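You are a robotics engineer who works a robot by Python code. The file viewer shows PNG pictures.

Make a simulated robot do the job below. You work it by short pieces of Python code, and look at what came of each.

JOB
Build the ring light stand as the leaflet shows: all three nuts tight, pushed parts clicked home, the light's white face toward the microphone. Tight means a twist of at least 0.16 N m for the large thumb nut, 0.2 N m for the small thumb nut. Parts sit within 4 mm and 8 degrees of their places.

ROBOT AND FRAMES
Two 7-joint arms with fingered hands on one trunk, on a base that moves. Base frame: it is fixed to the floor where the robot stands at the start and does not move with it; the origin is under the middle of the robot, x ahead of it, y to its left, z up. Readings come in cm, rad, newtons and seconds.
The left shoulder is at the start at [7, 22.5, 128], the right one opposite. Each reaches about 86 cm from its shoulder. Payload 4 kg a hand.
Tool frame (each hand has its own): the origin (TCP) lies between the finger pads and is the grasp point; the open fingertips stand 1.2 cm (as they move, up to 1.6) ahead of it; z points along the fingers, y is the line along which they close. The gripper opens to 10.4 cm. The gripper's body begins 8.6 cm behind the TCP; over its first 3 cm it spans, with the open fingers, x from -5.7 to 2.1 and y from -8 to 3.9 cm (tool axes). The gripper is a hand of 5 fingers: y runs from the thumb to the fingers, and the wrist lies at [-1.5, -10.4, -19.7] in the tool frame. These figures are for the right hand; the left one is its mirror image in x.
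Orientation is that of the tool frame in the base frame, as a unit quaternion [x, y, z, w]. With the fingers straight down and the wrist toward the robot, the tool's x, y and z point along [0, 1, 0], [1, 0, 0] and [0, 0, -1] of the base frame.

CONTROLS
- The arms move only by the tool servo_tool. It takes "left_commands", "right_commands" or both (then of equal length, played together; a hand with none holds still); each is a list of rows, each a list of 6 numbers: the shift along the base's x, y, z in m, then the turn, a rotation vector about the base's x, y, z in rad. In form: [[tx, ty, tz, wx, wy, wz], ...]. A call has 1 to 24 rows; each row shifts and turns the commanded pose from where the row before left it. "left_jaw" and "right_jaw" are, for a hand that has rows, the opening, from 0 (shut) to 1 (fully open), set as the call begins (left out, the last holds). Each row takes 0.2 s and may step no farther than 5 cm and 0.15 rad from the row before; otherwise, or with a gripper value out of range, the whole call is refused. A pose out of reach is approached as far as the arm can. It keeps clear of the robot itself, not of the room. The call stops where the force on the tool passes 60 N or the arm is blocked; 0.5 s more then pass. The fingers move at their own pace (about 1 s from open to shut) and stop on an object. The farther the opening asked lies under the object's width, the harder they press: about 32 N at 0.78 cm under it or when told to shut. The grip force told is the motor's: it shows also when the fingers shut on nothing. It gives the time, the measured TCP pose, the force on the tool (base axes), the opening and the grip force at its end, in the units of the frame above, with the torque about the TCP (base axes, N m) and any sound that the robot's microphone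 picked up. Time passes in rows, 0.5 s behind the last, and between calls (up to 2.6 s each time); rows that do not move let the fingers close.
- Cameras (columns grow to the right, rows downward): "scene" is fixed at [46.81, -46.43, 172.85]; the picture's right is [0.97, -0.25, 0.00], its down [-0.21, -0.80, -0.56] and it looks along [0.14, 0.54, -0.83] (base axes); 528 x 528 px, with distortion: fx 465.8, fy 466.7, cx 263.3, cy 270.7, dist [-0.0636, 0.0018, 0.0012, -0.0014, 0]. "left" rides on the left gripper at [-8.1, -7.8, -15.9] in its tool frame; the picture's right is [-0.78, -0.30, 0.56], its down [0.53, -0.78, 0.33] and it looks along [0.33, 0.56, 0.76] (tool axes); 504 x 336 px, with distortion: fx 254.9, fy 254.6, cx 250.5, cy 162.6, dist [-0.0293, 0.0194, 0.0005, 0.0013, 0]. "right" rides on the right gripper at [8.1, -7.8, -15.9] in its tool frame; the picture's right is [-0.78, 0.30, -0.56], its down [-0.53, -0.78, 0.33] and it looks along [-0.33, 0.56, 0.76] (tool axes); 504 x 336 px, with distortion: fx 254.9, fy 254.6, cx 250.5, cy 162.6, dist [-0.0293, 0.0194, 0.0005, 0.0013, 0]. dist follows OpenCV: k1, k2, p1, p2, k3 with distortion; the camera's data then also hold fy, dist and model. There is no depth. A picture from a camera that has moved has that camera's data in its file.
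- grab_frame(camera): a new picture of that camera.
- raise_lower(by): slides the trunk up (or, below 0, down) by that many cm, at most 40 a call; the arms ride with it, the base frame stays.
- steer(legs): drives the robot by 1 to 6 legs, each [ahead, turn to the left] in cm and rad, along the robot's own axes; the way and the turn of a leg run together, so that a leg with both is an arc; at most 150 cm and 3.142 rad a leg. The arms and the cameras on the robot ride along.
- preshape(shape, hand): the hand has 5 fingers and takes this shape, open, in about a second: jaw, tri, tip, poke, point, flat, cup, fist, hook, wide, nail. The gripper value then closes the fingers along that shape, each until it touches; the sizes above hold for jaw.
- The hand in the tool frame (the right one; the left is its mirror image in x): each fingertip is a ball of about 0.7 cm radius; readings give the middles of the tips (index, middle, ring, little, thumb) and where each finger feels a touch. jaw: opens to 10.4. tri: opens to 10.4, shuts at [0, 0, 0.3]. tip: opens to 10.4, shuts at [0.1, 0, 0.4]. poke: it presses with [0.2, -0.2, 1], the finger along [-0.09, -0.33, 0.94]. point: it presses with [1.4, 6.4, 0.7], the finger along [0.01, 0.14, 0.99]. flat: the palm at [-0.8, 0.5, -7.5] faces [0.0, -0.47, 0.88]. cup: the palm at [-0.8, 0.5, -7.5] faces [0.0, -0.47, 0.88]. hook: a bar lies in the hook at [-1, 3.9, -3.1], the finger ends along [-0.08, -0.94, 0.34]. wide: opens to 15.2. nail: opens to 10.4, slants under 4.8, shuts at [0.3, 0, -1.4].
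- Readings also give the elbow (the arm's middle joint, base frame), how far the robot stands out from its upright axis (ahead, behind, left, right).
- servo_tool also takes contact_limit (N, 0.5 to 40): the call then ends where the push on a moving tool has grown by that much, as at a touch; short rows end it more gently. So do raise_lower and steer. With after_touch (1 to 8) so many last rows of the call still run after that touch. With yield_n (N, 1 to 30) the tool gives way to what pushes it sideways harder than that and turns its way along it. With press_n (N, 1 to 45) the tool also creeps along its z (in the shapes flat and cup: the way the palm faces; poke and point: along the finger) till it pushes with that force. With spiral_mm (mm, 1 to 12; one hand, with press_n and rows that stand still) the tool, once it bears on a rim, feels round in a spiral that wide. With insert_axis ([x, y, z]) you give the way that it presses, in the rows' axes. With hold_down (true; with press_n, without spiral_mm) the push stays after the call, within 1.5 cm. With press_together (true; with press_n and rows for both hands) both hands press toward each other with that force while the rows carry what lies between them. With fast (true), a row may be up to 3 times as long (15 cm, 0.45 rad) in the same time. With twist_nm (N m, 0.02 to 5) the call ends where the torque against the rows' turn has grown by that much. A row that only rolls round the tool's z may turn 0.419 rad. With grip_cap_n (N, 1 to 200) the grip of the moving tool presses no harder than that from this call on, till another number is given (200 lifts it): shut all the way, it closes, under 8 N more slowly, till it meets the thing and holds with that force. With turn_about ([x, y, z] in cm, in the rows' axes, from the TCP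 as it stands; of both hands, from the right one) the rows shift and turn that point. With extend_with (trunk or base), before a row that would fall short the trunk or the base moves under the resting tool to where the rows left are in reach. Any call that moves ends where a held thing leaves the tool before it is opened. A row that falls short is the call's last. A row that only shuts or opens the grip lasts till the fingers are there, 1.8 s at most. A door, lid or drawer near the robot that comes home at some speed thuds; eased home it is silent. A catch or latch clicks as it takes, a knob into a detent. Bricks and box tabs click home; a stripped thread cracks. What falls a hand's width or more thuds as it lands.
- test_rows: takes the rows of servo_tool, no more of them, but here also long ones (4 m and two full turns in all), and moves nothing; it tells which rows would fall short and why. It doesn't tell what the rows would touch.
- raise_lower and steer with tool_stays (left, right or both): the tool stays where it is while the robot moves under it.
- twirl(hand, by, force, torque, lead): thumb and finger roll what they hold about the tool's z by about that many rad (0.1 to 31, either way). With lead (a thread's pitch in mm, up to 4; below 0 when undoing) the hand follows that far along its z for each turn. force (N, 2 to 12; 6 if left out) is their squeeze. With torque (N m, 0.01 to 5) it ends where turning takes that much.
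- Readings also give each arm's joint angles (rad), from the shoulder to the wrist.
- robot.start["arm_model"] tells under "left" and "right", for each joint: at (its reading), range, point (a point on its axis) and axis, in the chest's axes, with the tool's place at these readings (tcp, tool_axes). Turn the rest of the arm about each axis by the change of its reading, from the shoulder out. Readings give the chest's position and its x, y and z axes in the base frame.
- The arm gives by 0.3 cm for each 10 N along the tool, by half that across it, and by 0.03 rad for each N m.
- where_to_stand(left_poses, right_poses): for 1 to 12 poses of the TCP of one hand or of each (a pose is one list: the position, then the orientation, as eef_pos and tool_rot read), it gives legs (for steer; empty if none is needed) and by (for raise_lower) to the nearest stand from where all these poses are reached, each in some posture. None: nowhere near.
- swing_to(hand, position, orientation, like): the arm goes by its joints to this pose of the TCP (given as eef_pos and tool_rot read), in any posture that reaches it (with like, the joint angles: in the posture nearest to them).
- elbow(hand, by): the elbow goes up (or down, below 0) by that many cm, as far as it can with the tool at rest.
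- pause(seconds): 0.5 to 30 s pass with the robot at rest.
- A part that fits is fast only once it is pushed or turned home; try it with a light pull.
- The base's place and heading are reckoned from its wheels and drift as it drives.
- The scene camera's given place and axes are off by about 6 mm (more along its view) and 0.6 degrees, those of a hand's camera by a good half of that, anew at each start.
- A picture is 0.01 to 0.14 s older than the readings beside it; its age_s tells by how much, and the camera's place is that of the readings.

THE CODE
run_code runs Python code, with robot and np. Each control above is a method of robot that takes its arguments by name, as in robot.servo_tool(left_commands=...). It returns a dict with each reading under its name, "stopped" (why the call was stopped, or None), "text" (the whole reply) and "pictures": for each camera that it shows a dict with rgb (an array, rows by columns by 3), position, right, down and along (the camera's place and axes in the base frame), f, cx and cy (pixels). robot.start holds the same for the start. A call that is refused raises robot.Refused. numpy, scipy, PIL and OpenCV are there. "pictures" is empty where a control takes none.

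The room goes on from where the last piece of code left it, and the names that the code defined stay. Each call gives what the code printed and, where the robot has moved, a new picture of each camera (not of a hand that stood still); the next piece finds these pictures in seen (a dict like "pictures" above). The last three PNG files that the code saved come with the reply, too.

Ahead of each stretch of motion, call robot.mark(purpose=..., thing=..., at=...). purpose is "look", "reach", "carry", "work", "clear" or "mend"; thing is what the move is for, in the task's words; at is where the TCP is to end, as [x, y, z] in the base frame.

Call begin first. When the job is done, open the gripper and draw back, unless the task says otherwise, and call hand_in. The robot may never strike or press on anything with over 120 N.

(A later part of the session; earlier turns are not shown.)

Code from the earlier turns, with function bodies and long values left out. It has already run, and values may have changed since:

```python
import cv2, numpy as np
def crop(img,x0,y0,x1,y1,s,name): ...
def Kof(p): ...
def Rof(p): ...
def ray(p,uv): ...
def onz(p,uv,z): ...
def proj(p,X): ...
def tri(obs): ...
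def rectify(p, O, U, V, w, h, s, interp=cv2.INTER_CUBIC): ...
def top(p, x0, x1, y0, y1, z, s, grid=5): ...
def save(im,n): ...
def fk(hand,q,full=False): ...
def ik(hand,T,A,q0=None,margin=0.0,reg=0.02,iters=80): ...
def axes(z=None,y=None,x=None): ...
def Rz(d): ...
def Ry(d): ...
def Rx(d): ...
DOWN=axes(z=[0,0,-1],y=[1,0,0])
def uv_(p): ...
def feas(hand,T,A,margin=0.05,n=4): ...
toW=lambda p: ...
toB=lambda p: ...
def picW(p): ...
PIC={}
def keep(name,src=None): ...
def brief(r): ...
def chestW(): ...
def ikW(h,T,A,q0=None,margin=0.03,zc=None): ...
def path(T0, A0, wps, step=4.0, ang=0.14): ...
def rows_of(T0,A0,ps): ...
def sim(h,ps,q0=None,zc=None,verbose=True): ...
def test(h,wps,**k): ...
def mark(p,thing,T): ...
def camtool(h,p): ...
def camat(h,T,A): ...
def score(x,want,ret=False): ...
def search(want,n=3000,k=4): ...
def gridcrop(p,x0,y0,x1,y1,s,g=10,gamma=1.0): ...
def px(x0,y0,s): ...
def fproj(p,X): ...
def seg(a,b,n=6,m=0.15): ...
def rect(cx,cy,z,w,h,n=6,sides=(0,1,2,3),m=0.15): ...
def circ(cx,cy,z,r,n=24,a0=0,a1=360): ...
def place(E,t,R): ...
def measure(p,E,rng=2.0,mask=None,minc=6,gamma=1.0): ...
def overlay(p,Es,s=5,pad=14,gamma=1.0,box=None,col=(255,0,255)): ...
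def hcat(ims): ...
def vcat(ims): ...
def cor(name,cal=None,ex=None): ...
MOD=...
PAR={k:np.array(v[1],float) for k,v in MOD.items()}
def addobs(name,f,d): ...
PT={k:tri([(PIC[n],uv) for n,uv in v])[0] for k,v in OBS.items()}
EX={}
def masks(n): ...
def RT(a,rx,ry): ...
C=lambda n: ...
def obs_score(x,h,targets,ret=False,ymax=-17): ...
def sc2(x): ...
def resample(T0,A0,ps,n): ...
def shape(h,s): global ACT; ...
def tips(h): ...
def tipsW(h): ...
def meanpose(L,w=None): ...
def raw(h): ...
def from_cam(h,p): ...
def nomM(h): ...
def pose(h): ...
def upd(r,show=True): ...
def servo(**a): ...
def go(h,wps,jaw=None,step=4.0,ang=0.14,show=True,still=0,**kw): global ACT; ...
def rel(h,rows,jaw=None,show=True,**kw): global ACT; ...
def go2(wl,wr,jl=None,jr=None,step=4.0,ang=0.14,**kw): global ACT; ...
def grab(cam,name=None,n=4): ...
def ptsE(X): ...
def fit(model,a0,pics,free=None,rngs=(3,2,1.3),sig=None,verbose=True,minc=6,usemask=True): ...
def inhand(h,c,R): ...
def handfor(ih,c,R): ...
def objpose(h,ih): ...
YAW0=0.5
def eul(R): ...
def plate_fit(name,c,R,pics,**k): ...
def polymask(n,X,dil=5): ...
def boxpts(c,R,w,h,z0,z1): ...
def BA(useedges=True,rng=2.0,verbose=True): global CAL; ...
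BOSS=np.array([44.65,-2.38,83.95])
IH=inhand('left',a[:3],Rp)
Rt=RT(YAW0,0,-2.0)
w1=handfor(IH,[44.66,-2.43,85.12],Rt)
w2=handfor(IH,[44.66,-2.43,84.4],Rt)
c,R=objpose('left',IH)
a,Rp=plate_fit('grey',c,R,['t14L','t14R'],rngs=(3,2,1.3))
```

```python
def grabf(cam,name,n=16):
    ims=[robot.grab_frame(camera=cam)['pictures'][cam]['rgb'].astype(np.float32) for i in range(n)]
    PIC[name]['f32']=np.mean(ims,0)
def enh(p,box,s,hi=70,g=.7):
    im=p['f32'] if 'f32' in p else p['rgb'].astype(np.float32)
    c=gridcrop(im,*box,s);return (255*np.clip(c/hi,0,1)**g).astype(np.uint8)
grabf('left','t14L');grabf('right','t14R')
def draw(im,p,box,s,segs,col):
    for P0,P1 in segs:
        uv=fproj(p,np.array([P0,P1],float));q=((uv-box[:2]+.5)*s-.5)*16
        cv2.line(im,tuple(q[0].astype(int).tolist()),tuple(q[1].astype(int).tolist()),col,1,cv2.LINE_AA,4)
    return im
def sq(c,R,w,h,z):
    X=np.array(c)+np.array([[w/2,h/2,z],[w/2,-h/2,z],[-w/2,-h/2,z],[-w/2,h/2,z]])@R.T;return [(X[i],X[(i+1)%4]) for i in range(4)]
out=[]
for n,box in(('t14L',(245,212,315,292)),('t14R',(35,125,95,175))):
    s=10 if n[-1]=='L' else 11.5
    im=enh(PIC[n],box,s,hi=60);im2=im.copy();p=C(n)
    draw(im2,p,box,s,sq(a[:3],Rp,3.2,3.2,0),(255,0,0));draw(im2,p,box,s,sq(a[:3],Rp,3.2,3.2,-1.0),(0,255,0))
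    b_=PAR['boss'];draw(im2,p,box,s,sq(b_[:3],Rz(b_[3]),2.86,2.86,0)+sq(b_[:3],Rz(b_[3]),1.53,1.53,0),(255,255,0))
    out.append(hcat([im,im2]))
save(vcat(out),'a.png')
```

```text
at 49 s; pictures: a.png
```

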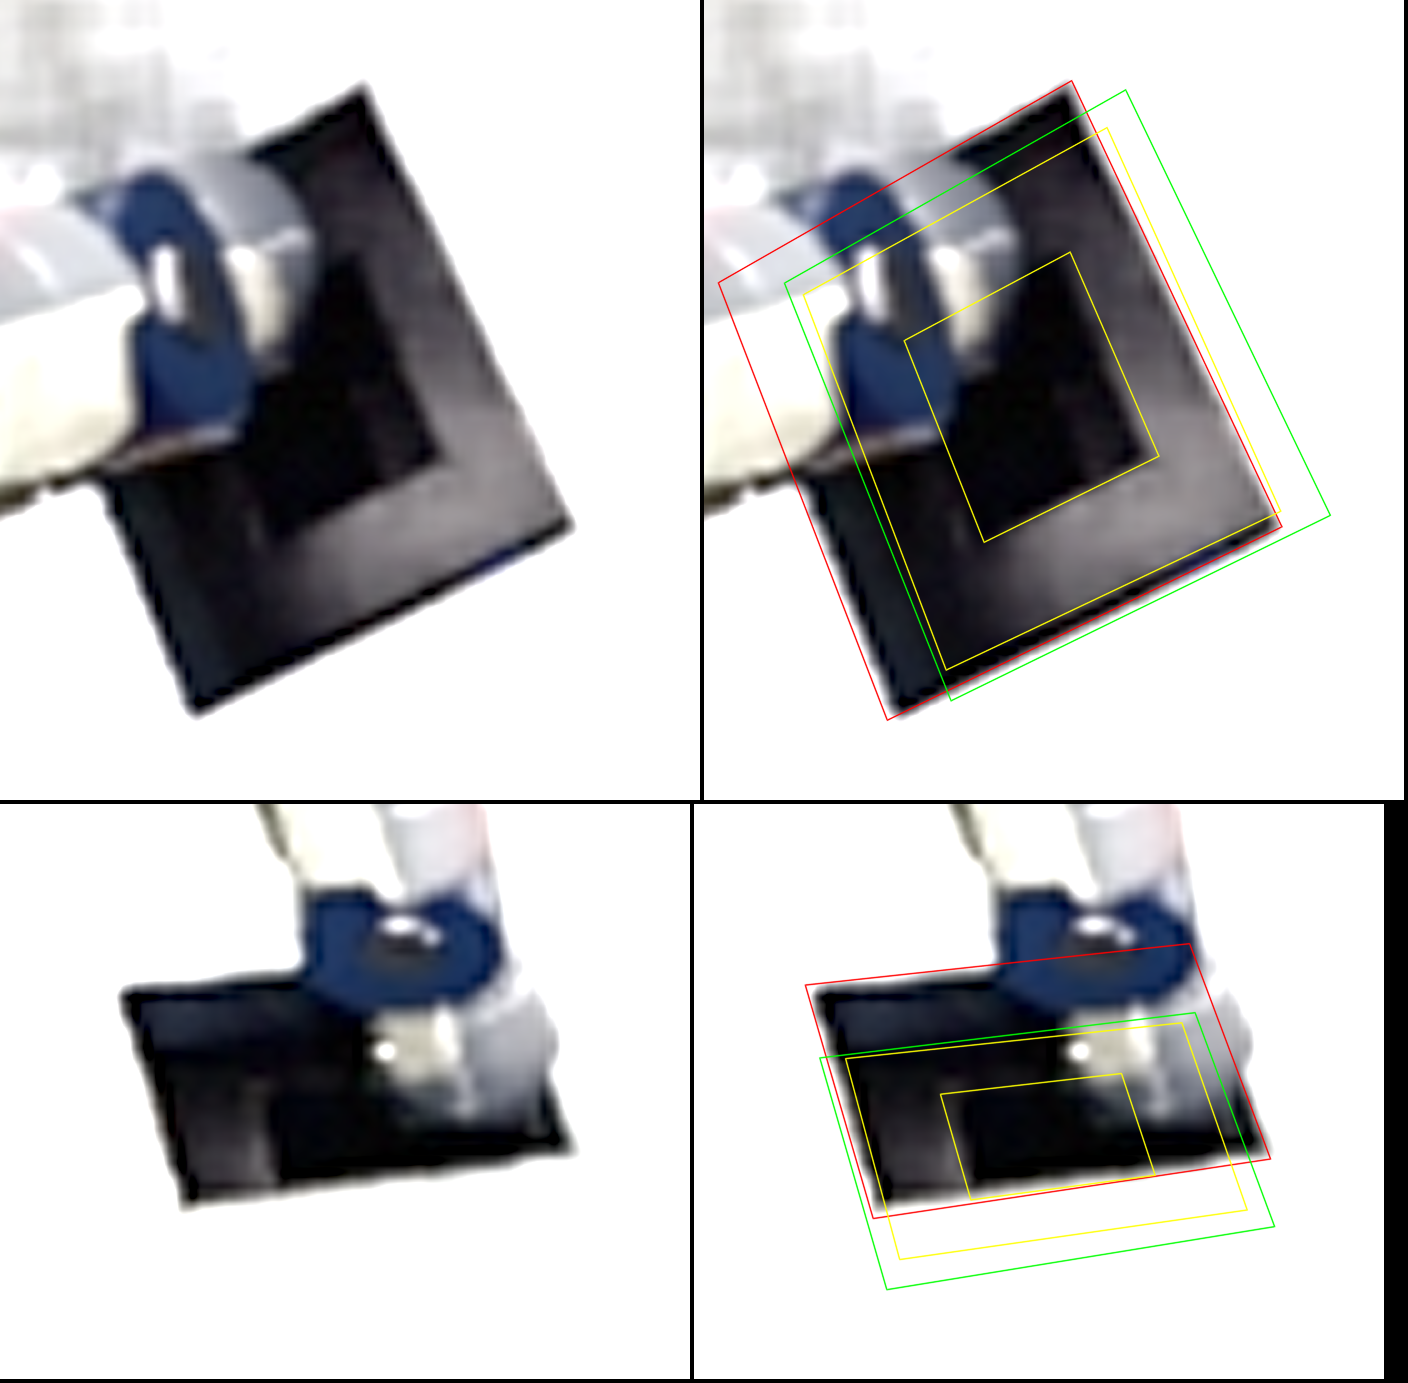

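```python
w=np.radians(-0.4);T,A=pose('left');c=a[:3];sh=Rz(-0.4)@(T-c)+c-T
r=rel('left',[list(sh+[0.02,0.13,0.1])+[0,0,w],[0,0,0]]+[[0,0,-0.1]]*7,contact_limit=3.5)
grab('left','t15L');grab('right','t15R');EX['t15R']=EX['t11R'];EX['t15L']=EX['t11L']
a,Rp=plate_fit('grey',a[:3]+[0,0.15,-0.2],Rp,['t15L','t15R'],rngs=(3,2,1.3))
print((tipsW('left')-a[:3])@Rp)
def show_hole(tag,a,Rp,w=3.2,th=1.0,boxes=((245,212,315,292),(35,125,95,175))):
    out=[]
    for n,box in zip((tag+'L',tag+'R'),boxes):
        s=8
        im=enh(PIC[n],box,s,hi=70);im2=im.copy();p=C(n)
        draw(im2,p,box,s,sq(a[:3],Rp,w,w,0),(255,0,0));draw(im2,p,box,s,sq(a[:3],Rp,w,w,-th),(0,255,0))
        b_=PAR['boss'];draw(im2,p,box,s,sq(b_[:3],Rz(b_[3]),2.86,2.86,0)+sq(b_[:3],Rz(b_[3]),1.53,1.53,0),(255,255,0))
        out.append(hcat([im,im2]))
    save(vcat(out),'a.png')
show_hole('t15',a,Rp)
```

```text
t 51.1 stopped: stopped in row 7 (left hand): the force on the tool changed by as much as was asked; the commanded pose now lies on the row's line, as far along as the tool got | chest z 128.13
  left [48.1  -2.38 85.23] y [ 0.99 -0.   -0.1 ] z [-0.1  -0.   -0.99] F [-0.14 -0.69 -7.  ] M [ 0.05 -0.2  -0.03] w 2.69 g 32.0 
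    q [ 0.43  0.09 -0.9   1.68 -0.04 -1.54  0.9 ]
  > left_touch: [[-1.02, 1.99, 0.33], [0.81, 2.03, 0.46], -, -, [-0.09, -1.94, 0.28]]
  > left joints allow a turn about the tool's z of: [3.142, -0.524]
  > stopped in row 7 (left hand): the force on the tool changed by as much as was asked; the commanded pose now lies on the row's line, as far along as the tool got
fit [44.71 -2.43 84.89  0.74 10.99  3.21  2.31 -0.04] n [25, 42] med [0.09, 0.12]
[[ 5.73 -1.03 -0.23]
 [ 5.73  0.71 -0.29]
 [ 3.58  2.93  6.85]
 [ 3.59  4.01  7.24]
 [ 0.99  0.01  0.26]]
at 51 s; pictures: scene, a.png
```

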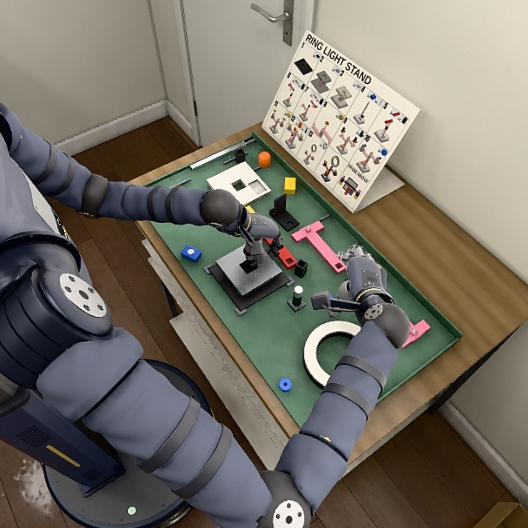

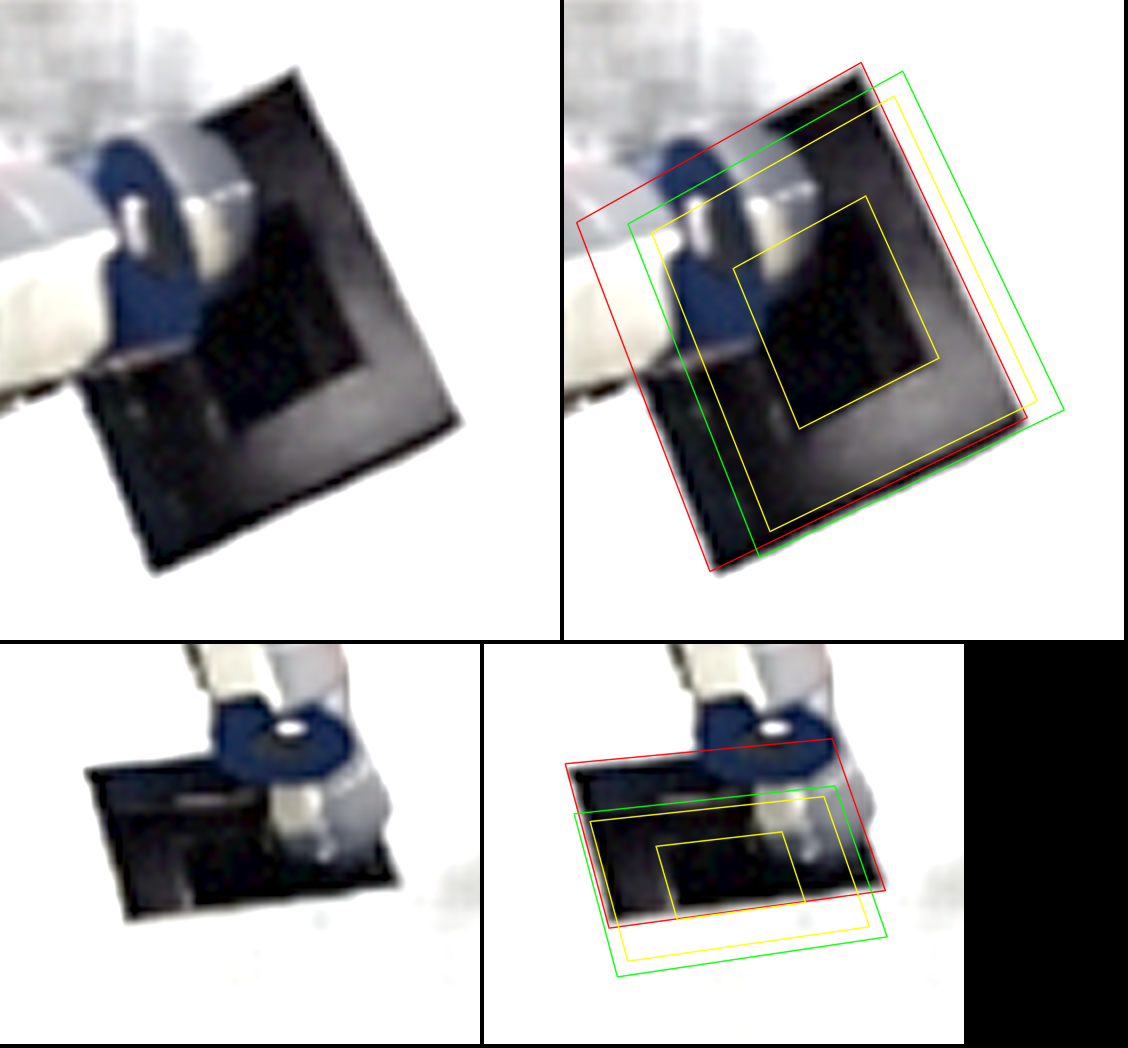

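```python
r=rel('left',[[0,0,0.25],[-0.08,0.14,0.05],[0,0,0]]+[[0,0,-0.1]]*9,contact_limit=3.5)
grab('left','t16L');grab('right','t16R');EX['t16R']=EX['t11R'];EX['t16L']=EX['t11L']
a,Rp=plate_fit('grey',a[:3]+[-0.05,0.15,-0.2],RT(0.5,0,-2),['t16L','t16R'],rngs=(3,2,1.3))
print((tipsW('left')-a[:3])@Rp)
show_hole('t16',a,Rp)
```

```text
t 53.1 stopped: stopped in row 8 (left hand): the force on the tool changed by as much as was asked; the commanded pose now lies on the row's line, as far along as the tool got | chest z 128.13
  left [48.28 -2.28 85.25] y [ 0.99 -0.   -0.1 ] z [-0.1  -0.   -0.99] F [-0.61 -0.52 -8.3 ] M [ 0.01 -0.28  0.  ] w 2.65 g 31.7 
    q [ 0.42  0.09 -0.9   1.69 -0.04 -1.54  0.9 ]
  > left_touch: [[-1.02, 1.92, 0.35], [0.73, 2.12, 0.48], -, -, [-0.08, -1.83, 0.32]]
  > left joints allow a turn about the tool's z of: [3.142, -0.524]
  > stopped in row 8 (left hand): the force on the tool changed by as much as was asked; the commanded pose now lies on the row's line, as far along as the tool got
fit [44.7  -2.16 84.91 -1.44 10.99  3.21 -0.47 -1.24] n [28, 39] med [0.09, 0.25]
[[ 5.9  -0.99 -0.52]
 [ 6.01  0.73 -0.48]
 [ 3.8   2.57  6.9 ]
 [ 3.78  3.63  7.35]
 [ 1.19 -0.14  0.23]]
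at 53 s; pictures: scene, a.png
```

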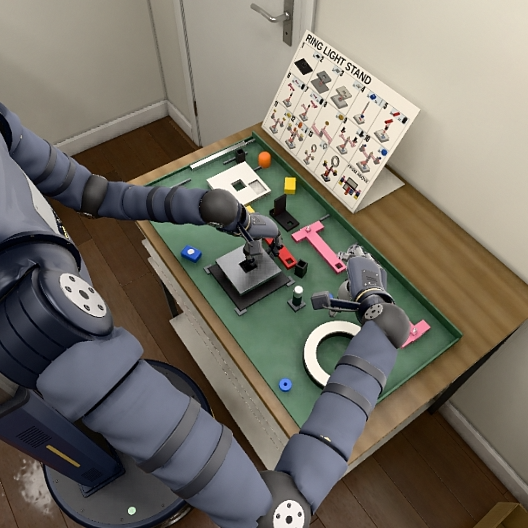

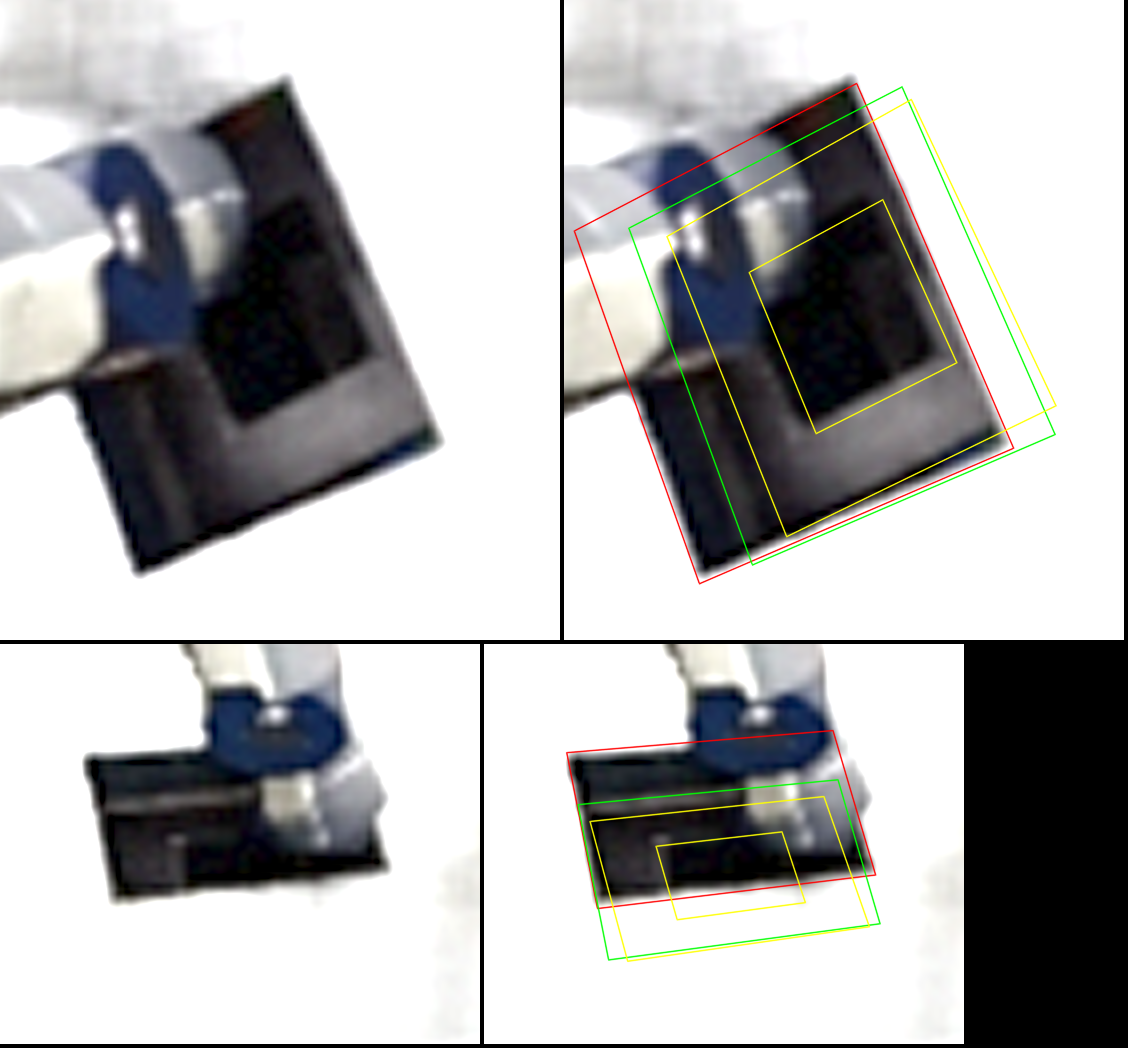

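```python
def sockE(x): return place(np.vstack([seg((-0.76,0.5,0),(-0.76,-0.6,0),6,0),seg((-0.55,-0.76,0),(0.55,-0.76,0),6,0)]),[x[0],x[1],83.95],0.5)
for tag in('t12','t13','t14','t15','t16'):
    n=tag+'L';p=dict(C(n));im=PIC[n].get('f32',PIC[n]['rgb']).astype(np.float32);p['rgb']=np.clip(im*4,0,255)
    s=fit(sockE,[44.69,-2.35],[p],rngs=(2.5,1.5),verbose=False,minc=3)
    b2=a.copy();b2[:3]=[44.68,-2.3,84.92];b2[3]=0;b2[6:8]=[0,-1.5]
    b2=fit(MOD['grey'][0],b2,[n,tag+'R'],free=[0,1,2,3,6,7],rngs=(5,3,2,1.2),verbose=False)
    b3=fit(MOD['grey'][0],b2,[n],free=[0,1,3],rngs=(2,1.2),verbose=False)
    cb=b3[:3]+RT(b3[3],b3[6],b3[7])@[0,0,-1]
    print(tag,'socket',s,'plate',b3[[0,1,2,3,6,7]],'bottom of hole minus socket',cb[:2]-s)
```

```text
t12 socket [44.75 -2.49] plate [44.77 -2.07 84.88 -2.55 -2.43 -2.09] bottom of hole minus socket [0.06 0.38]
t13 socket [44.74 -2.3 ] plate [44.52 -2.42 85.04  2.32  2.39 -2.74] bottom of hole minus socket [-0.18 -0.08]
t14 socket [44.68 -2.36] plate [44.65 -2.54 84.92  1.52  1.51 -0.59] bottom of hole minus socket [-0.01 -0.16]
t15 socket [44.65 -2.36] plate [44.69 -2.43 84.89  0.7   2.27 -0.  ] bottom of hole minus socket [ 0.04 -0.04]
t16 socket [44.77 -2.33] plate [44.73 -2.16 84.91 -1.52 -0.46 -1.18] bottom of hole minus socket [-0.02  0.16]
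at 53 s; pictures: none, as the robot has not moved
```

```python
IH=inhand('left',[44.72,-2.2,84.88],RT(-0.8,0,-1.8))
Rt=RT(0.5,-4,-5.5)
w1=handfor(IH,[44.47,-2.1,85.2],Rt);w2=handfor(IH,[44.47,-2.1,84.6],Rt)
r=go('left',[w1+(0.2,),w2+(0.1,)],ang=0.03,contact_limit=2.0)
r=rel('left',[[0.08,-0.1,0]]*4+[[0,0,0]]*2)
grab('left','t17L');grab('right','t17R');EX['t17R']=EX['t11R'];EX['t17L']=EX['t11L']
c,R=objpose('left',IH)
a,Rp=plate_fit('grey',c,R,['t17L','t17R'],rngs=(4,2,1.3))
print((tipsW('left')-a[:3])@Rp)
show_hole('t17',a,Rp)
```

```text
t 55.6 stopped: stopped in row 10 (left hand): the force on the tool changed by as much as was asked; the commanded pose now lies on the row's line, as far along as the tool got | chest z 128.13
  left [47.9  -1.99 85.55] y [ 1.    0.02 -0.03] z [-0.03 -0.08 -1.  ] F [-0.22 -0.03 -8.6 ] M [ 0.02 -0.32  0.04] w 2.75 g 32.0 
    q [ 0.36  0.13 -0.89  1.77 -0.08 -1.46  0.96]
  > left_touch: [[-0.92, 2.17, 0.44], [0.83, 2.1, 0.33], -, -, [-0.21, -1.98, 0.31]]
  > left joints allow a turn about the tool's z of: [4.014, -0.524]
  > stopped in row 10 (left hand): the force on the tool changed by as much as was asked; the commanded pose now lies on the row's line, as far along as the tool got
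t 57.0 stopped: None | chest z 128.13
  left [48.24 -2.42 85.51] y [ 1.    0.02 -0.03] z [-0.03 -0.08 -1.  ] F [-1.24  2.15 -8.9 ] M [ 0.04 -0.32 -0.06] w 2.74 g 32.2 
    q [ 0.37  0.12 -0.89  1.75 -0.08 -1.46  0.95]
  > left_mean force: [-0.06, 0.8, -9.41]
  > left_touch: [[-0.87, 2.02, 0.44], [0.79, 2.01, 0.43], -, -, [0.0, -1.96, 0.18]]
  > right_mean force: [0.1, 0.12, -0.06]
  > left joints allow a turn about the tool's z of: [3.84, -0.524]
fit [44.71 -2.37 84.88  0.1  10.99  3.21 -1.89 -6.1 ] n [28, 39] med [0.17, 0.17]
[[ 5.94 -0.97 -0.5 ]
 [ 5.88  0.73 -0.5 ]
 [ 3.89  2.84  6.76]
 [ 3.88  3.91  7.15]
 [ 1.2  -0.19  0.27]]
at 57 s; pictures: scene, left, a.png
```

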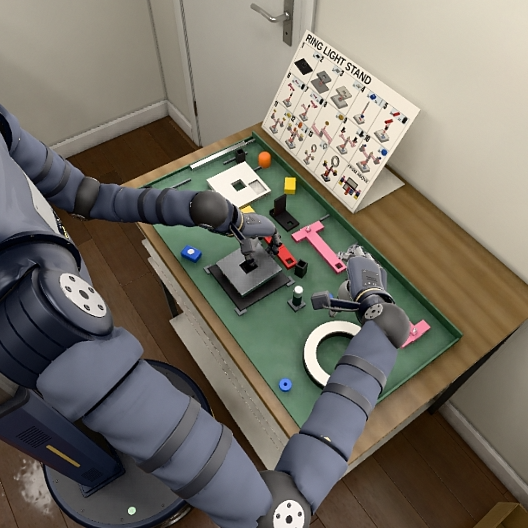

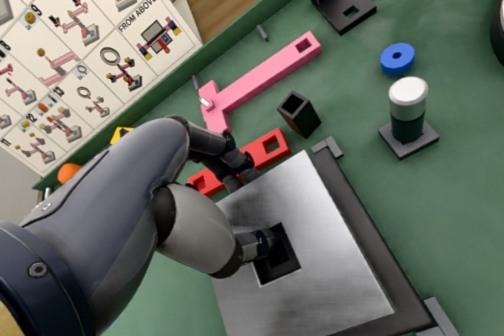

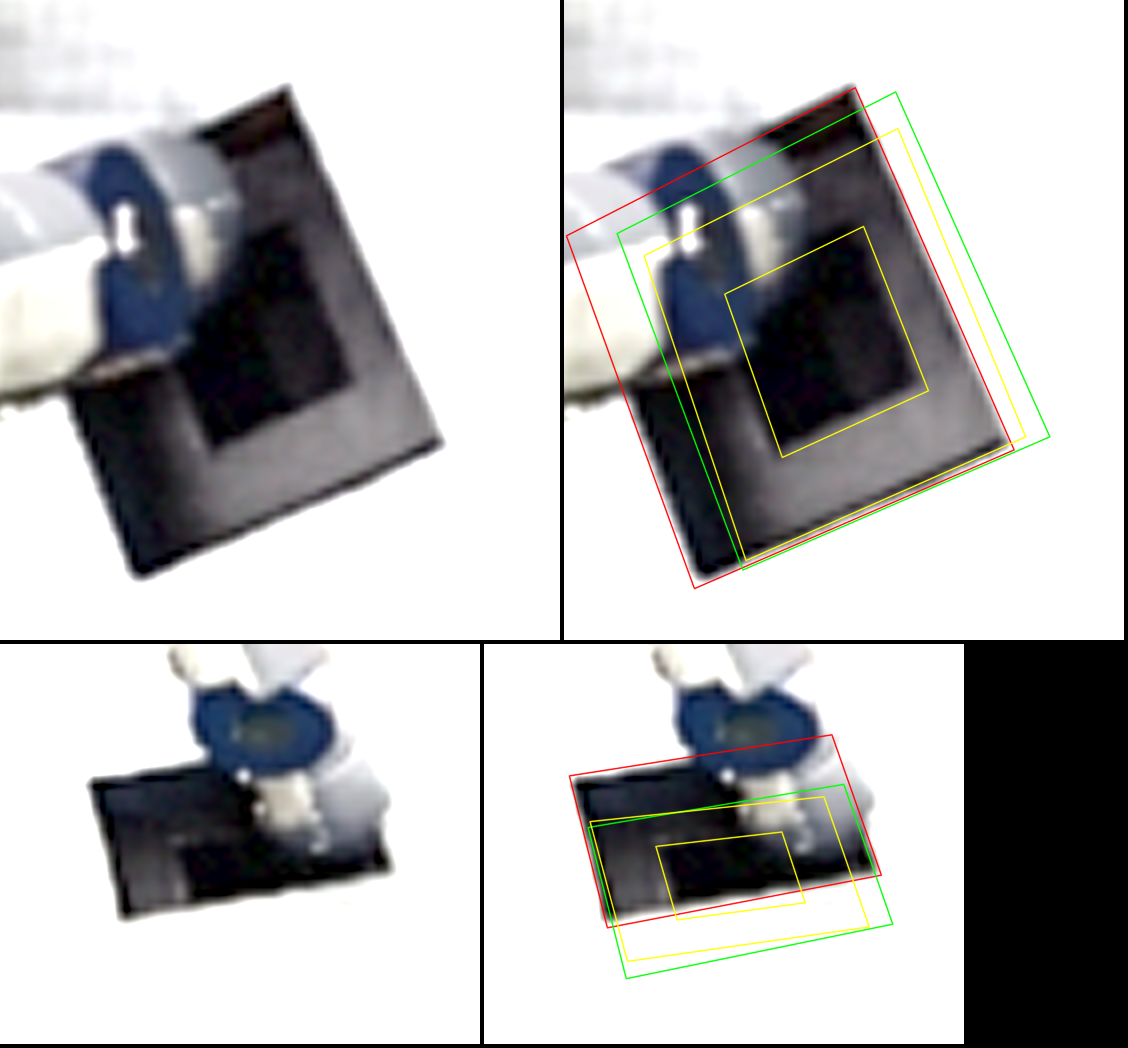

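```python
IH=inhand('left',a[:3],Rp)
w1=handfor(IH,a[:3]+[-0.02,0,-0.3],RT(0.1,-1.2,-3.8));w2=handfor(IH,a[:3]+[-0.03,0,-0.8],RT(0.1,-1.0,-3.0))
r=go('left',[w1+(0.1,),w2+(0.1,)],ang=0.012,contact_limit=3.0)
grab('left','t18L');grab('right','t18R');EX['t18R']=EX['t11R'];EX['t18L']=EX['t11L']
c,R=objpose('left',IH)
a,Rp=plate_fit('grey',c,R,['t18L','t18R'],rngs=(4,2,1.3))
print((tipsW('left')-a[:3])@Rp)
show_hole('t18',a,Rp)
```

```text
t 59.2 stopped: stopped in row 8 (left hand): the force on the tool changed by as much as was asked; the commanded pose now lies on the row's line, as far along as the tool got | chest z 128.13
  left [48.09 -2.5  84.91] y [ 1.    0.02 -0.08] z [-0.08 -0.06 -0.99] F [ 1.75  1.6  -7.7 ] M [ 0.02 -0.29 -0.01] w 2.76 g 31.7 
    q [ 0.39  0.1  -0.88  1.71 -0.05 -1.49  0.93]
  > left_touch: [[-0.9, 2.02, 0.46], [0.81, 2.11, 0.44], -, -, [-0.02, -1.95, 0.34]]
  > left joints allow a turn about the tool's z of: [3.84, -0.524]
  > stopped in row 8 (left hand): the force on the tool changed by as much as was asked; the commanded pose now lies on the row's line, as far along as the tool got
fit [44.61 -2.43 84.57  0.11 10.99  3.21 -1.16 -2.8 ] n [28, 39] med [0.23, 0.25]
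[[ 5.86 -0.98 -0.56]
 [ 5.8   0.72 -0.55]
 [ 3.74  2.8   6.69]
 [ 3.73  3.88  7.09]
 [ 1.12 -0.21  0.17]]
at 59 s; pictures: scene, left, a.png
```

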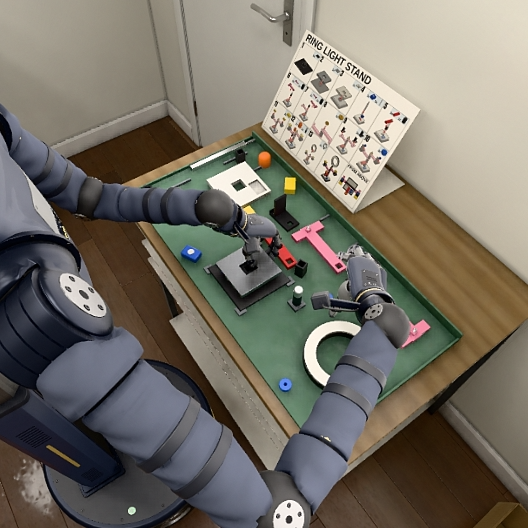

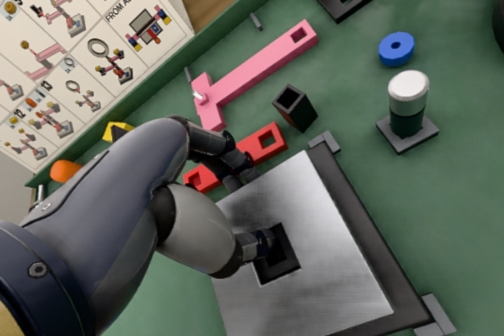

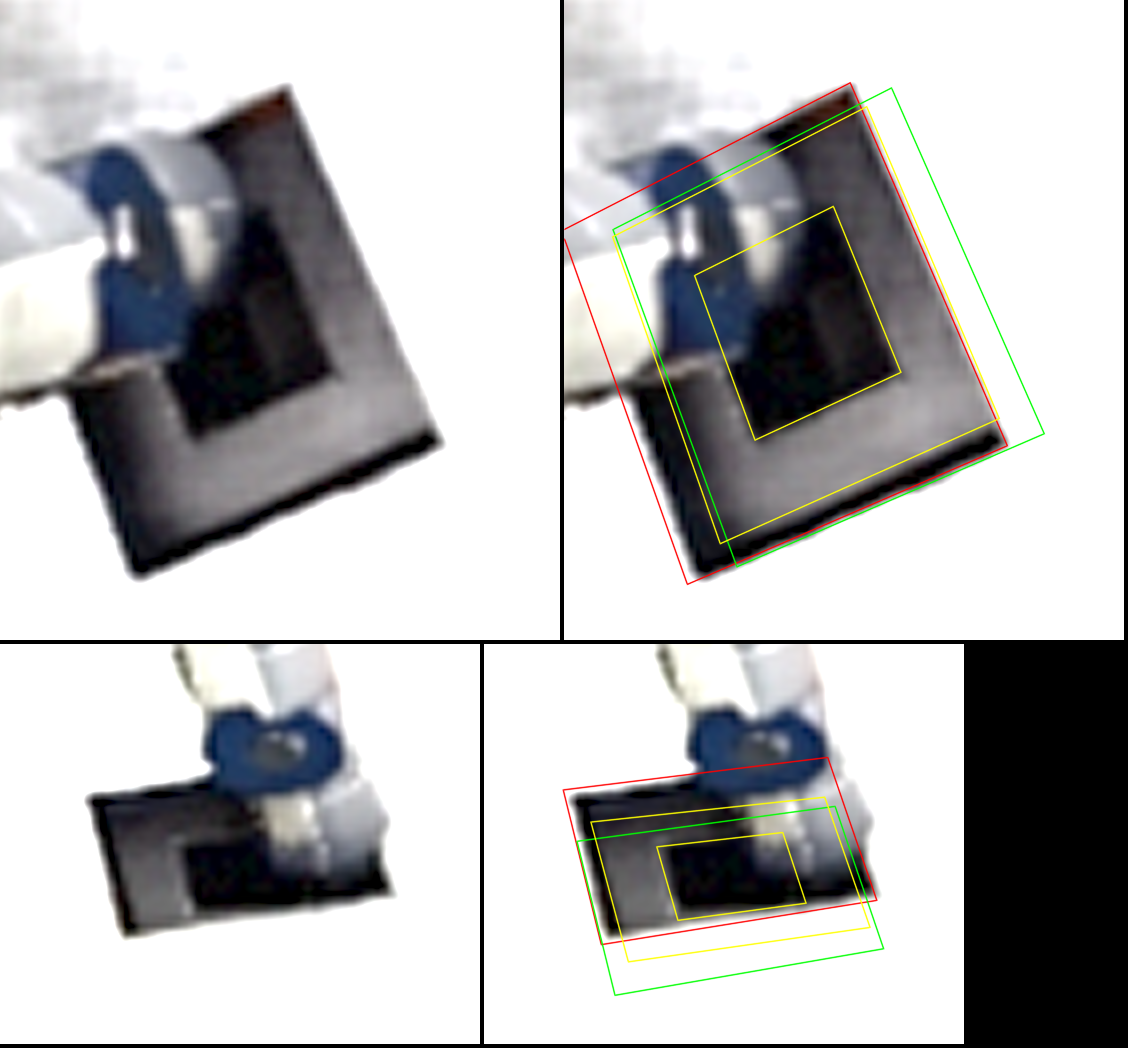

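```python
T,A=pose('left')
mark('clear','grey weight plate',T+[0,0,3])
r=rel('left',[[0.03,0.05,0.0],[0,0,0.1],[0,0,0.4],[0,0,1.2],[0,0,1.5]],jaw=4.9/10.4)
grab('left','t19L');grab('right','t19R');EX['t19R']=EX['t11R'];grab('scene','t19S')
save(hcat([gridcrop(PIC['t19R'],0,80,170,240,4,gamma=.7),gridcrop(PIC['t19L'],200,130,430,336,3,gamma=.7)]),'a.png')
```

```text
t 62.0 stopped: None | chest z 128.12
  left [48.14 -2.41 88.09] y [ 1.    0.02 -0.08] z [-0.08 -0.06 -0.99] F [ 0.18 -0.38 -0.6 ] M [ 0.05 -0.02  0.  ] w 4.95 g 0.1 
    q [ 0.41  0.09 -0.85  1.77 -0.03 -1.57  0.91]
  > left joints allow a turn about the tool's z of: [3.84, -0.524]
at 62 s; pictures: scene, left, a.png
```

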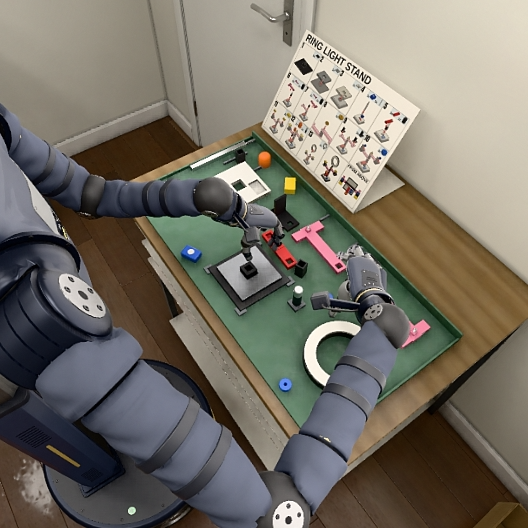

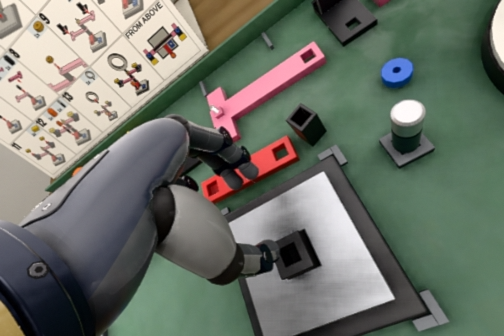

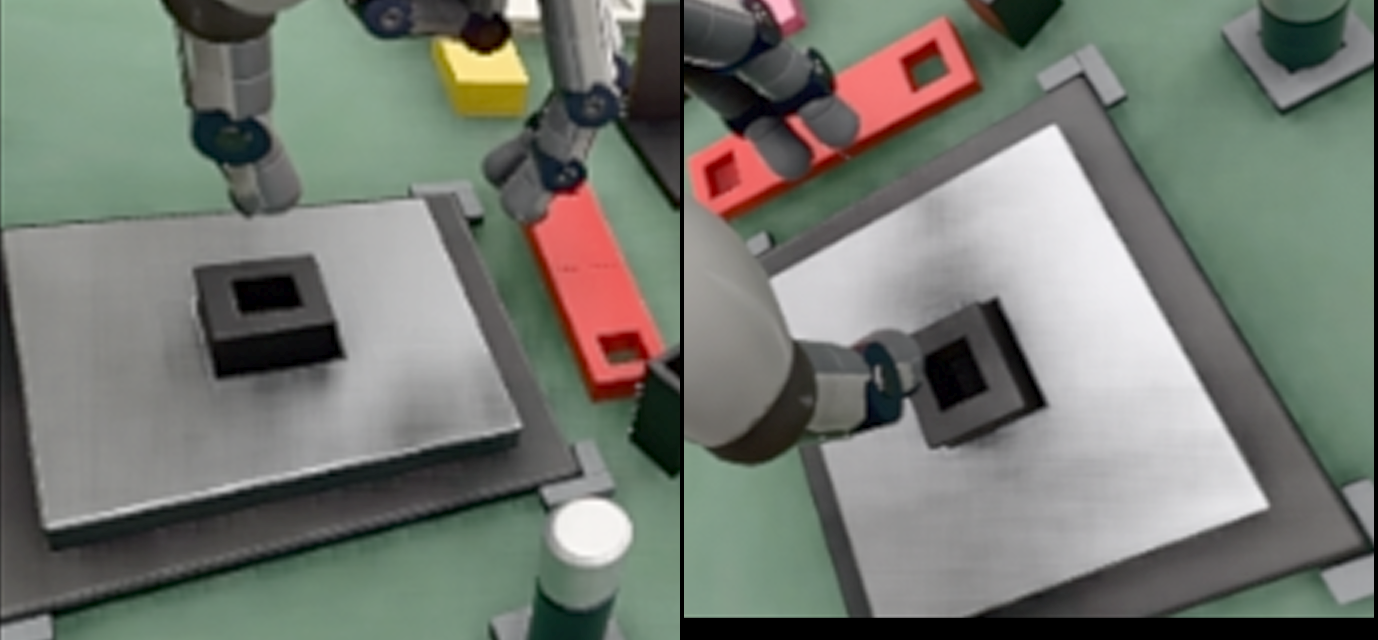

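```python
a,Rp=plate_fit('grey',[44.68,-2.35,82.5],Rz(0.5),['t19L','t19R','t19S'],rngs=(4,2,1.3));GREYF=a
bs=fit(MOD['boss'][0],PAR['boss'],['t19L','t19R'],free=[0,1,2,4,5],rngs=(2,1.2))
save(hcat([overlay(C('t19R'),[MOD['boss'][0](bs)],450,gamma=.6),overlay(C('t19L'),[MOD['boss'][0](bs)],450,gamma=.6)]),'a.png')
save(hcat([top(C('s1L'),60,74,20,40,80.7,40,grid=1),top(C('s3R'),60,74,20,40,80.7,40,grid=1)]),'b.png')
save(hcat([gridcrop(PIC['t5L'],170,0,340,130,4.5),gridcrop(PIC['s3R'],60,0,200,100,5)]),'c.png')
```

```text
fit [44.76 -2.46 82.37  0.27 10.99  3.21  0.18  0.52] n [36, 50, 50] med [0.37, 0.21, 0.07]
fit [44.68 -2.4  83.92  0.61  2.98  1.54] n [18, 24] med [0.12, 0.29]
at 62 s; pictures: a.png, b.png, c.png
```

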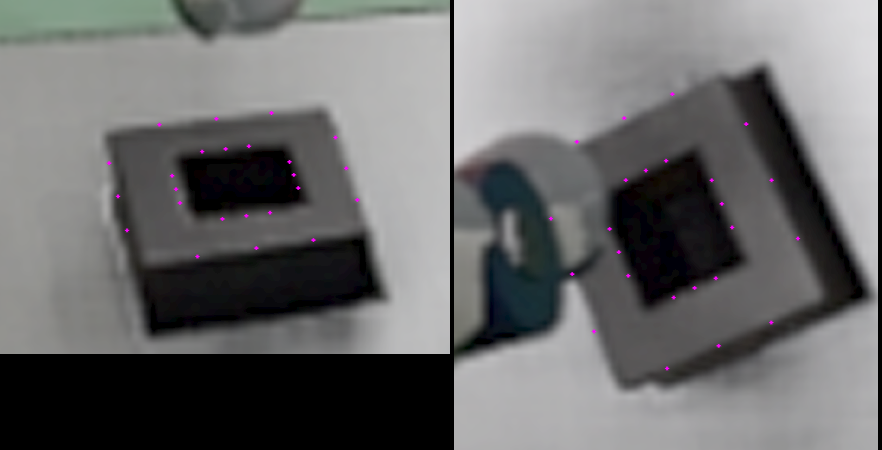

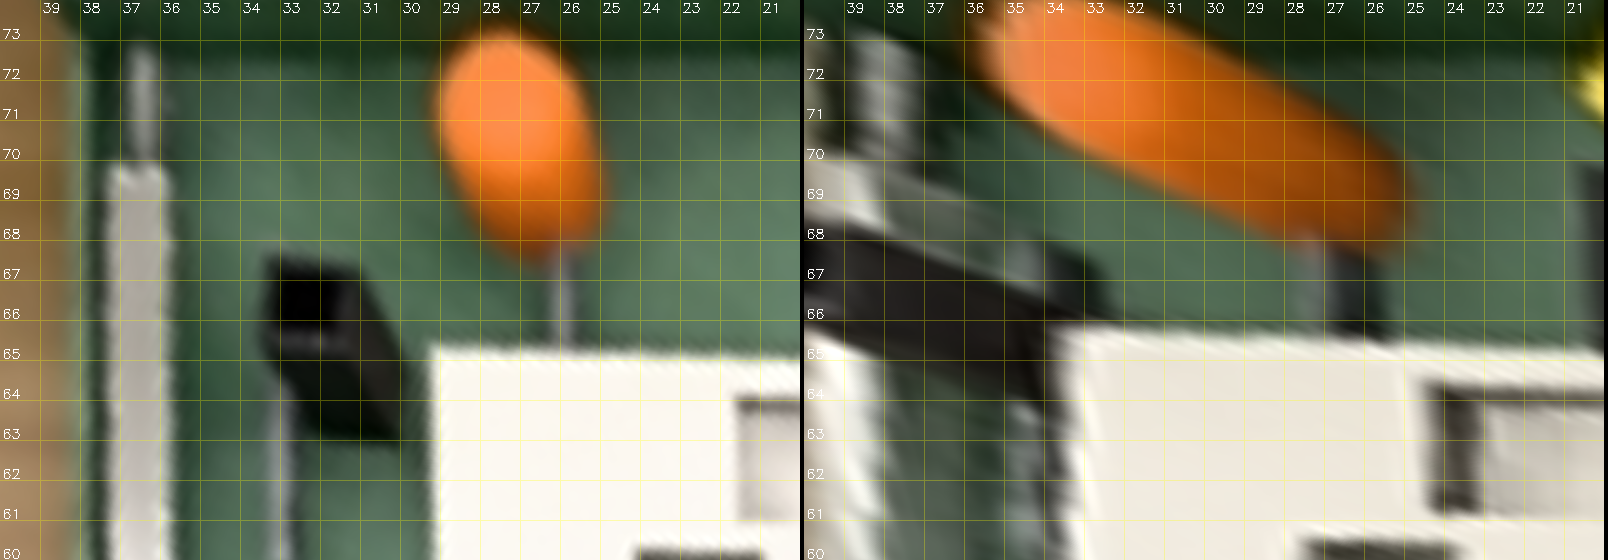

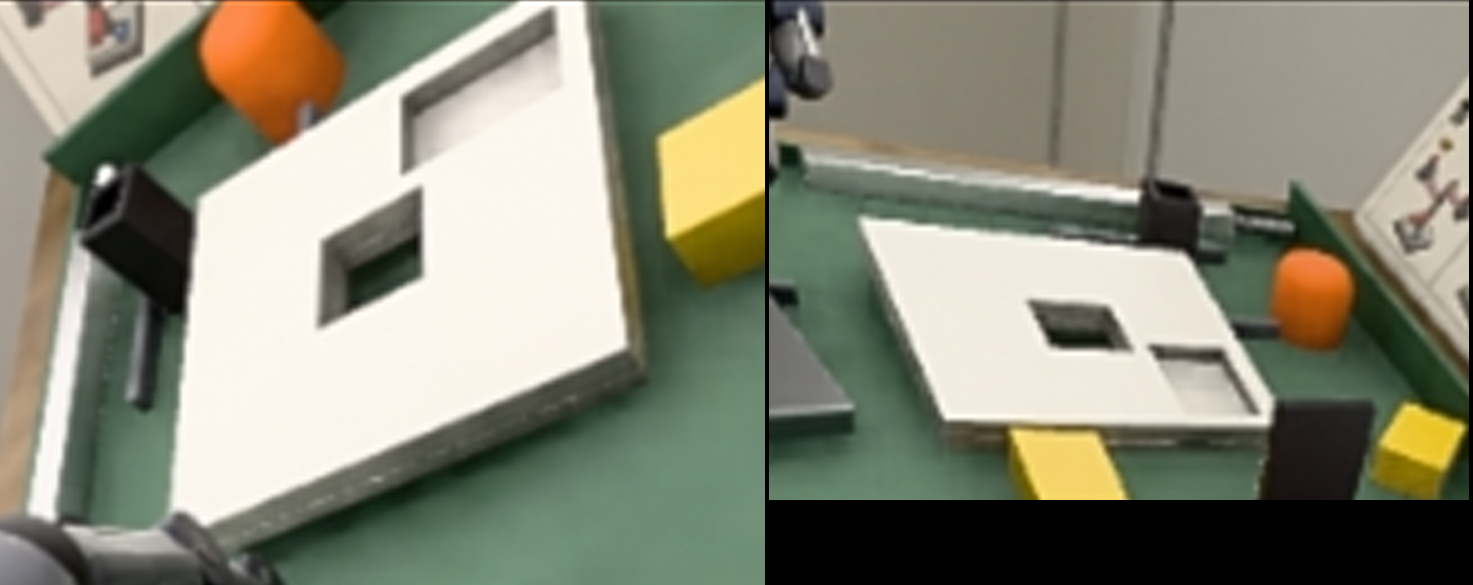

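```python
DZ=0.15
PAR['boss'][:]=bs;BOSS=np.array([44.68,-2.38,83.93])
w=PAR['white'];Rw=RT(w[3],w[10],w[11])
def cover_grasp(w):
    Rw=RT(w[3],w[10],w[11]);return w[:3]+Rw@np.array([3.9,-0.05,0.12]),Rw@Ry(5)@DOWN
Tg,Ag=cover_grasp(w);print(Tg,Ag[:,1],Ag[:,2])
mark('reach','white cover',Tg)
r=go('left',[([51,6,90.5],None,3.5),([58,18,89.5],Ag,3.5),(Tg+[0,0,2.8],Ag,2.5)],jaw=5.8/10.4)
grab('left','u1L');grab('scene','u1S')
w,Rw=plate_fit('white',w[:3],Rw,['u1L','u1S'])
print((tipsW('left')-w[:3])@Rw)
save(overlay(C('u1L'),[MOD['white'][0](w),ptsE(tipsW('left'))],3.5,box=(150,80,440,336),gamma=1),'a.png')
```

```text
[61.68 22.23 82.58] [ 1.    0.02 -0.09] [-0.09  0.08 -0.99]
t 64.5 stopped: None | chest z 128.15
  left [61.6  22.23 85.38] y [ 1.    0.02 -0.08] z [-0.09  0.08 -0.99] F [-0.86  0.85  0.4 ] M [-0.02  0.03  0.01] w 5.66 g 0.0 
    q [ 0.56  0.45 -0.62  1.46  0.31 -1.25  0.52]
  > left joints allow a turn about the tool's z of: [1.745, -1.92]
fit [57.87 22.18 82.4   0.89 12.47  3.08  3.78 -3.22  3.09  4.49  4.9  -0.26] n [40, 61] med [0.13, 0.24]
[[ 7.32 -0.59  2.23]
 [ 7.31  1.15  2.22]
 [ 3.53  2.76  8.59]
 [ 3.5   3.82  9.22]
 [ 0.06  0.27  3.01]]
at 64 s; pictures: scene, left, a.png
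```

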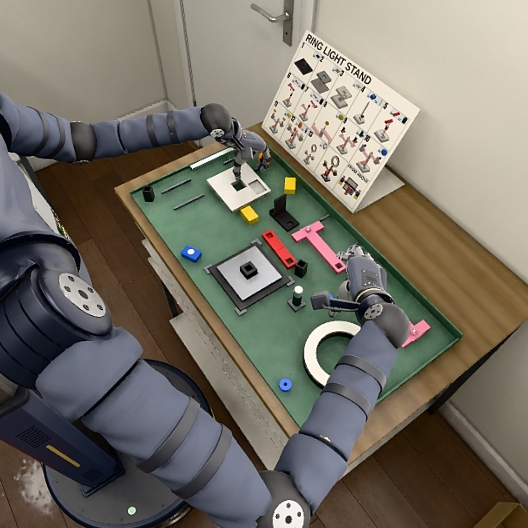

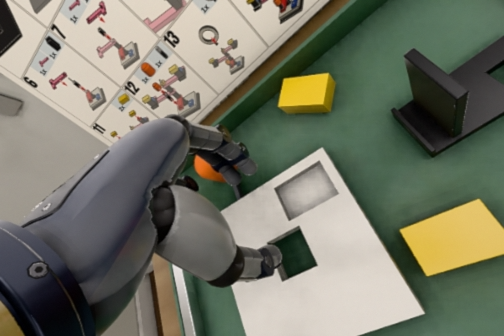

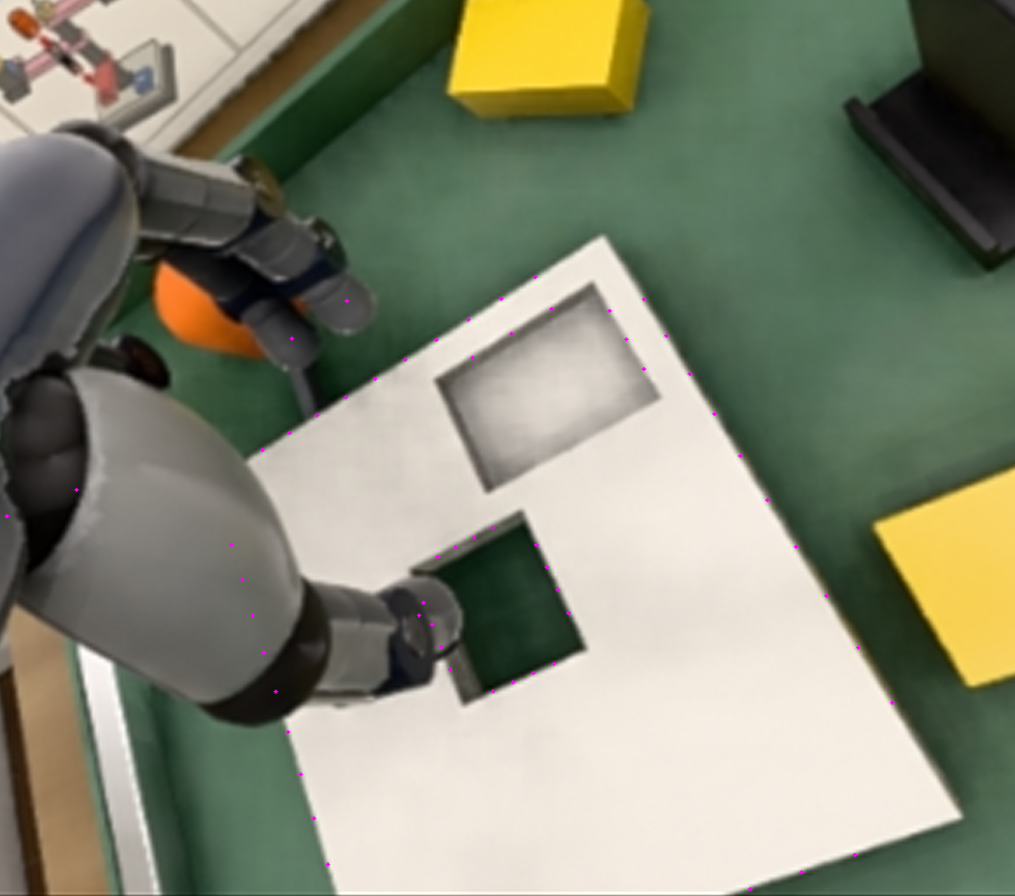

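```python
TLw=PT['lTL'];Uw=(PT['lTR']-PT['lTL']);Uw/=np.linalg.norm(Uw);Vw=PT['lBR']-PT['lTR'];Vw/=np.linalg.norm(Vw)
save(rectify(C('u1L'),TLw+Vw*10.5,Uw,Vw,33,19.5,42),'b.png')
Tg,Ag=cover_grasp(w);Tg=Tg+[0.1,0,-0.03]
mark('reach','white cover',Tg)
r=go('left',[(Tg+[0,0,1.0],Ag,1.0),(Tg,Ag,0.35)],contact_limit=3,show=False);print(r['stopped'])
r=rel('left',[[0,0,0]],jaw=0,grip_cap_n=22)
print((tipsW('left')-w[:3])@Rw)
mark('carry','white cover',[44.7,-6.3,85])
r=rel('left',[[0,0,0.4],[0,0,0.8],[0,0,1.2],[0,0,0],[0,0,0]])
grab('left','u2L');grab('scene','u2S')
w2,Rw2=plate_fit('white',w[:3]+[0,0,2.3],Rw,['u2L','u2S'],rngs=(5,3,1.3))
print((tipsW('left')-w2[:3])@Rw2)
save(overlay(C('u2L'),[MOD['white'][0](w2),ptsE(tipsW('left'))],3,box=(150,80,460,336),gamma=1),'a.png')
```

```text
None
t 67.8 stopped: None | chest z 128.02
  left [61.86 22.16 82.54] y [ 1.    0.02 -0.08] z [-0.08  0.08 -0.99] F [-1.02 -0.16  0.4 ] M [-0.   -0.04  0.01] w 3.87 g 21.8 
    q [ 0.56  0.43 -0.65  1.37  0.29 -1.17  0.53]
  > left_mean force: [-0.08, -0.27, -0.01]
  > left_touch: [[-0.93, 2.35, 0.39], [0.77, 2.29, 0.45], -, -, [-0.01, -2.47, 0.33]]
  > right_mean force: [-0.05, 0.04, -0.11]
  > left joints allow a turn about the tool's z of: [1.571, -1.745]
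[[ 6.62 -0.97 -0.44]
 [ 6.64  0.75 -0.45]
 [ 3.89  2.45  6.19]
 [ 3.75  3.55  6.8 ]
 [ 1.18 -0.11  0.18]]
t 69.0 stopped: None | chest z 128.02
  left [61.92 22.16 84.9 ] y [ 1.    0.02 -0.08] z [-0.08  0.08 -0.99] F [ 0.55  0.33 -0.7 ] M [ 0.01 -0.01  0.  ] w 3.86 g 22.0 
    q [ 0.58  0.44 -0.64  1.42  0.31 -1.23  0.53]
  > left_mean force: [0.53, -0.29, -0.25]
  > left_touch: [[-0.94, 2.32, 0.39], [0.8, 2.34, 0.44], -, -, [-0.04, -2.32, 0.26]]
  > right_mean force: [0.06, -0.02, 0.39]
  > left joints allow a turn about the tool's z of: [1.571, -1.745]
fit [58.07 22.3  84.88  0.49 12.47  3.08  3.78 -3.22  3.09  4.49  4.31  1.09] n [30, 61] med [0.16, 0.11]
[[ 6.51 -1.04 -0.42]
 [ 6.52  0.68 -0.41]
 [ 3.83  2.3   6.72]
 [ 3.65  3.43  7.14]
 [ 1.05 -0.23  0.07]]
at 69 s; pictures: scene, left, b.png, a.png
```

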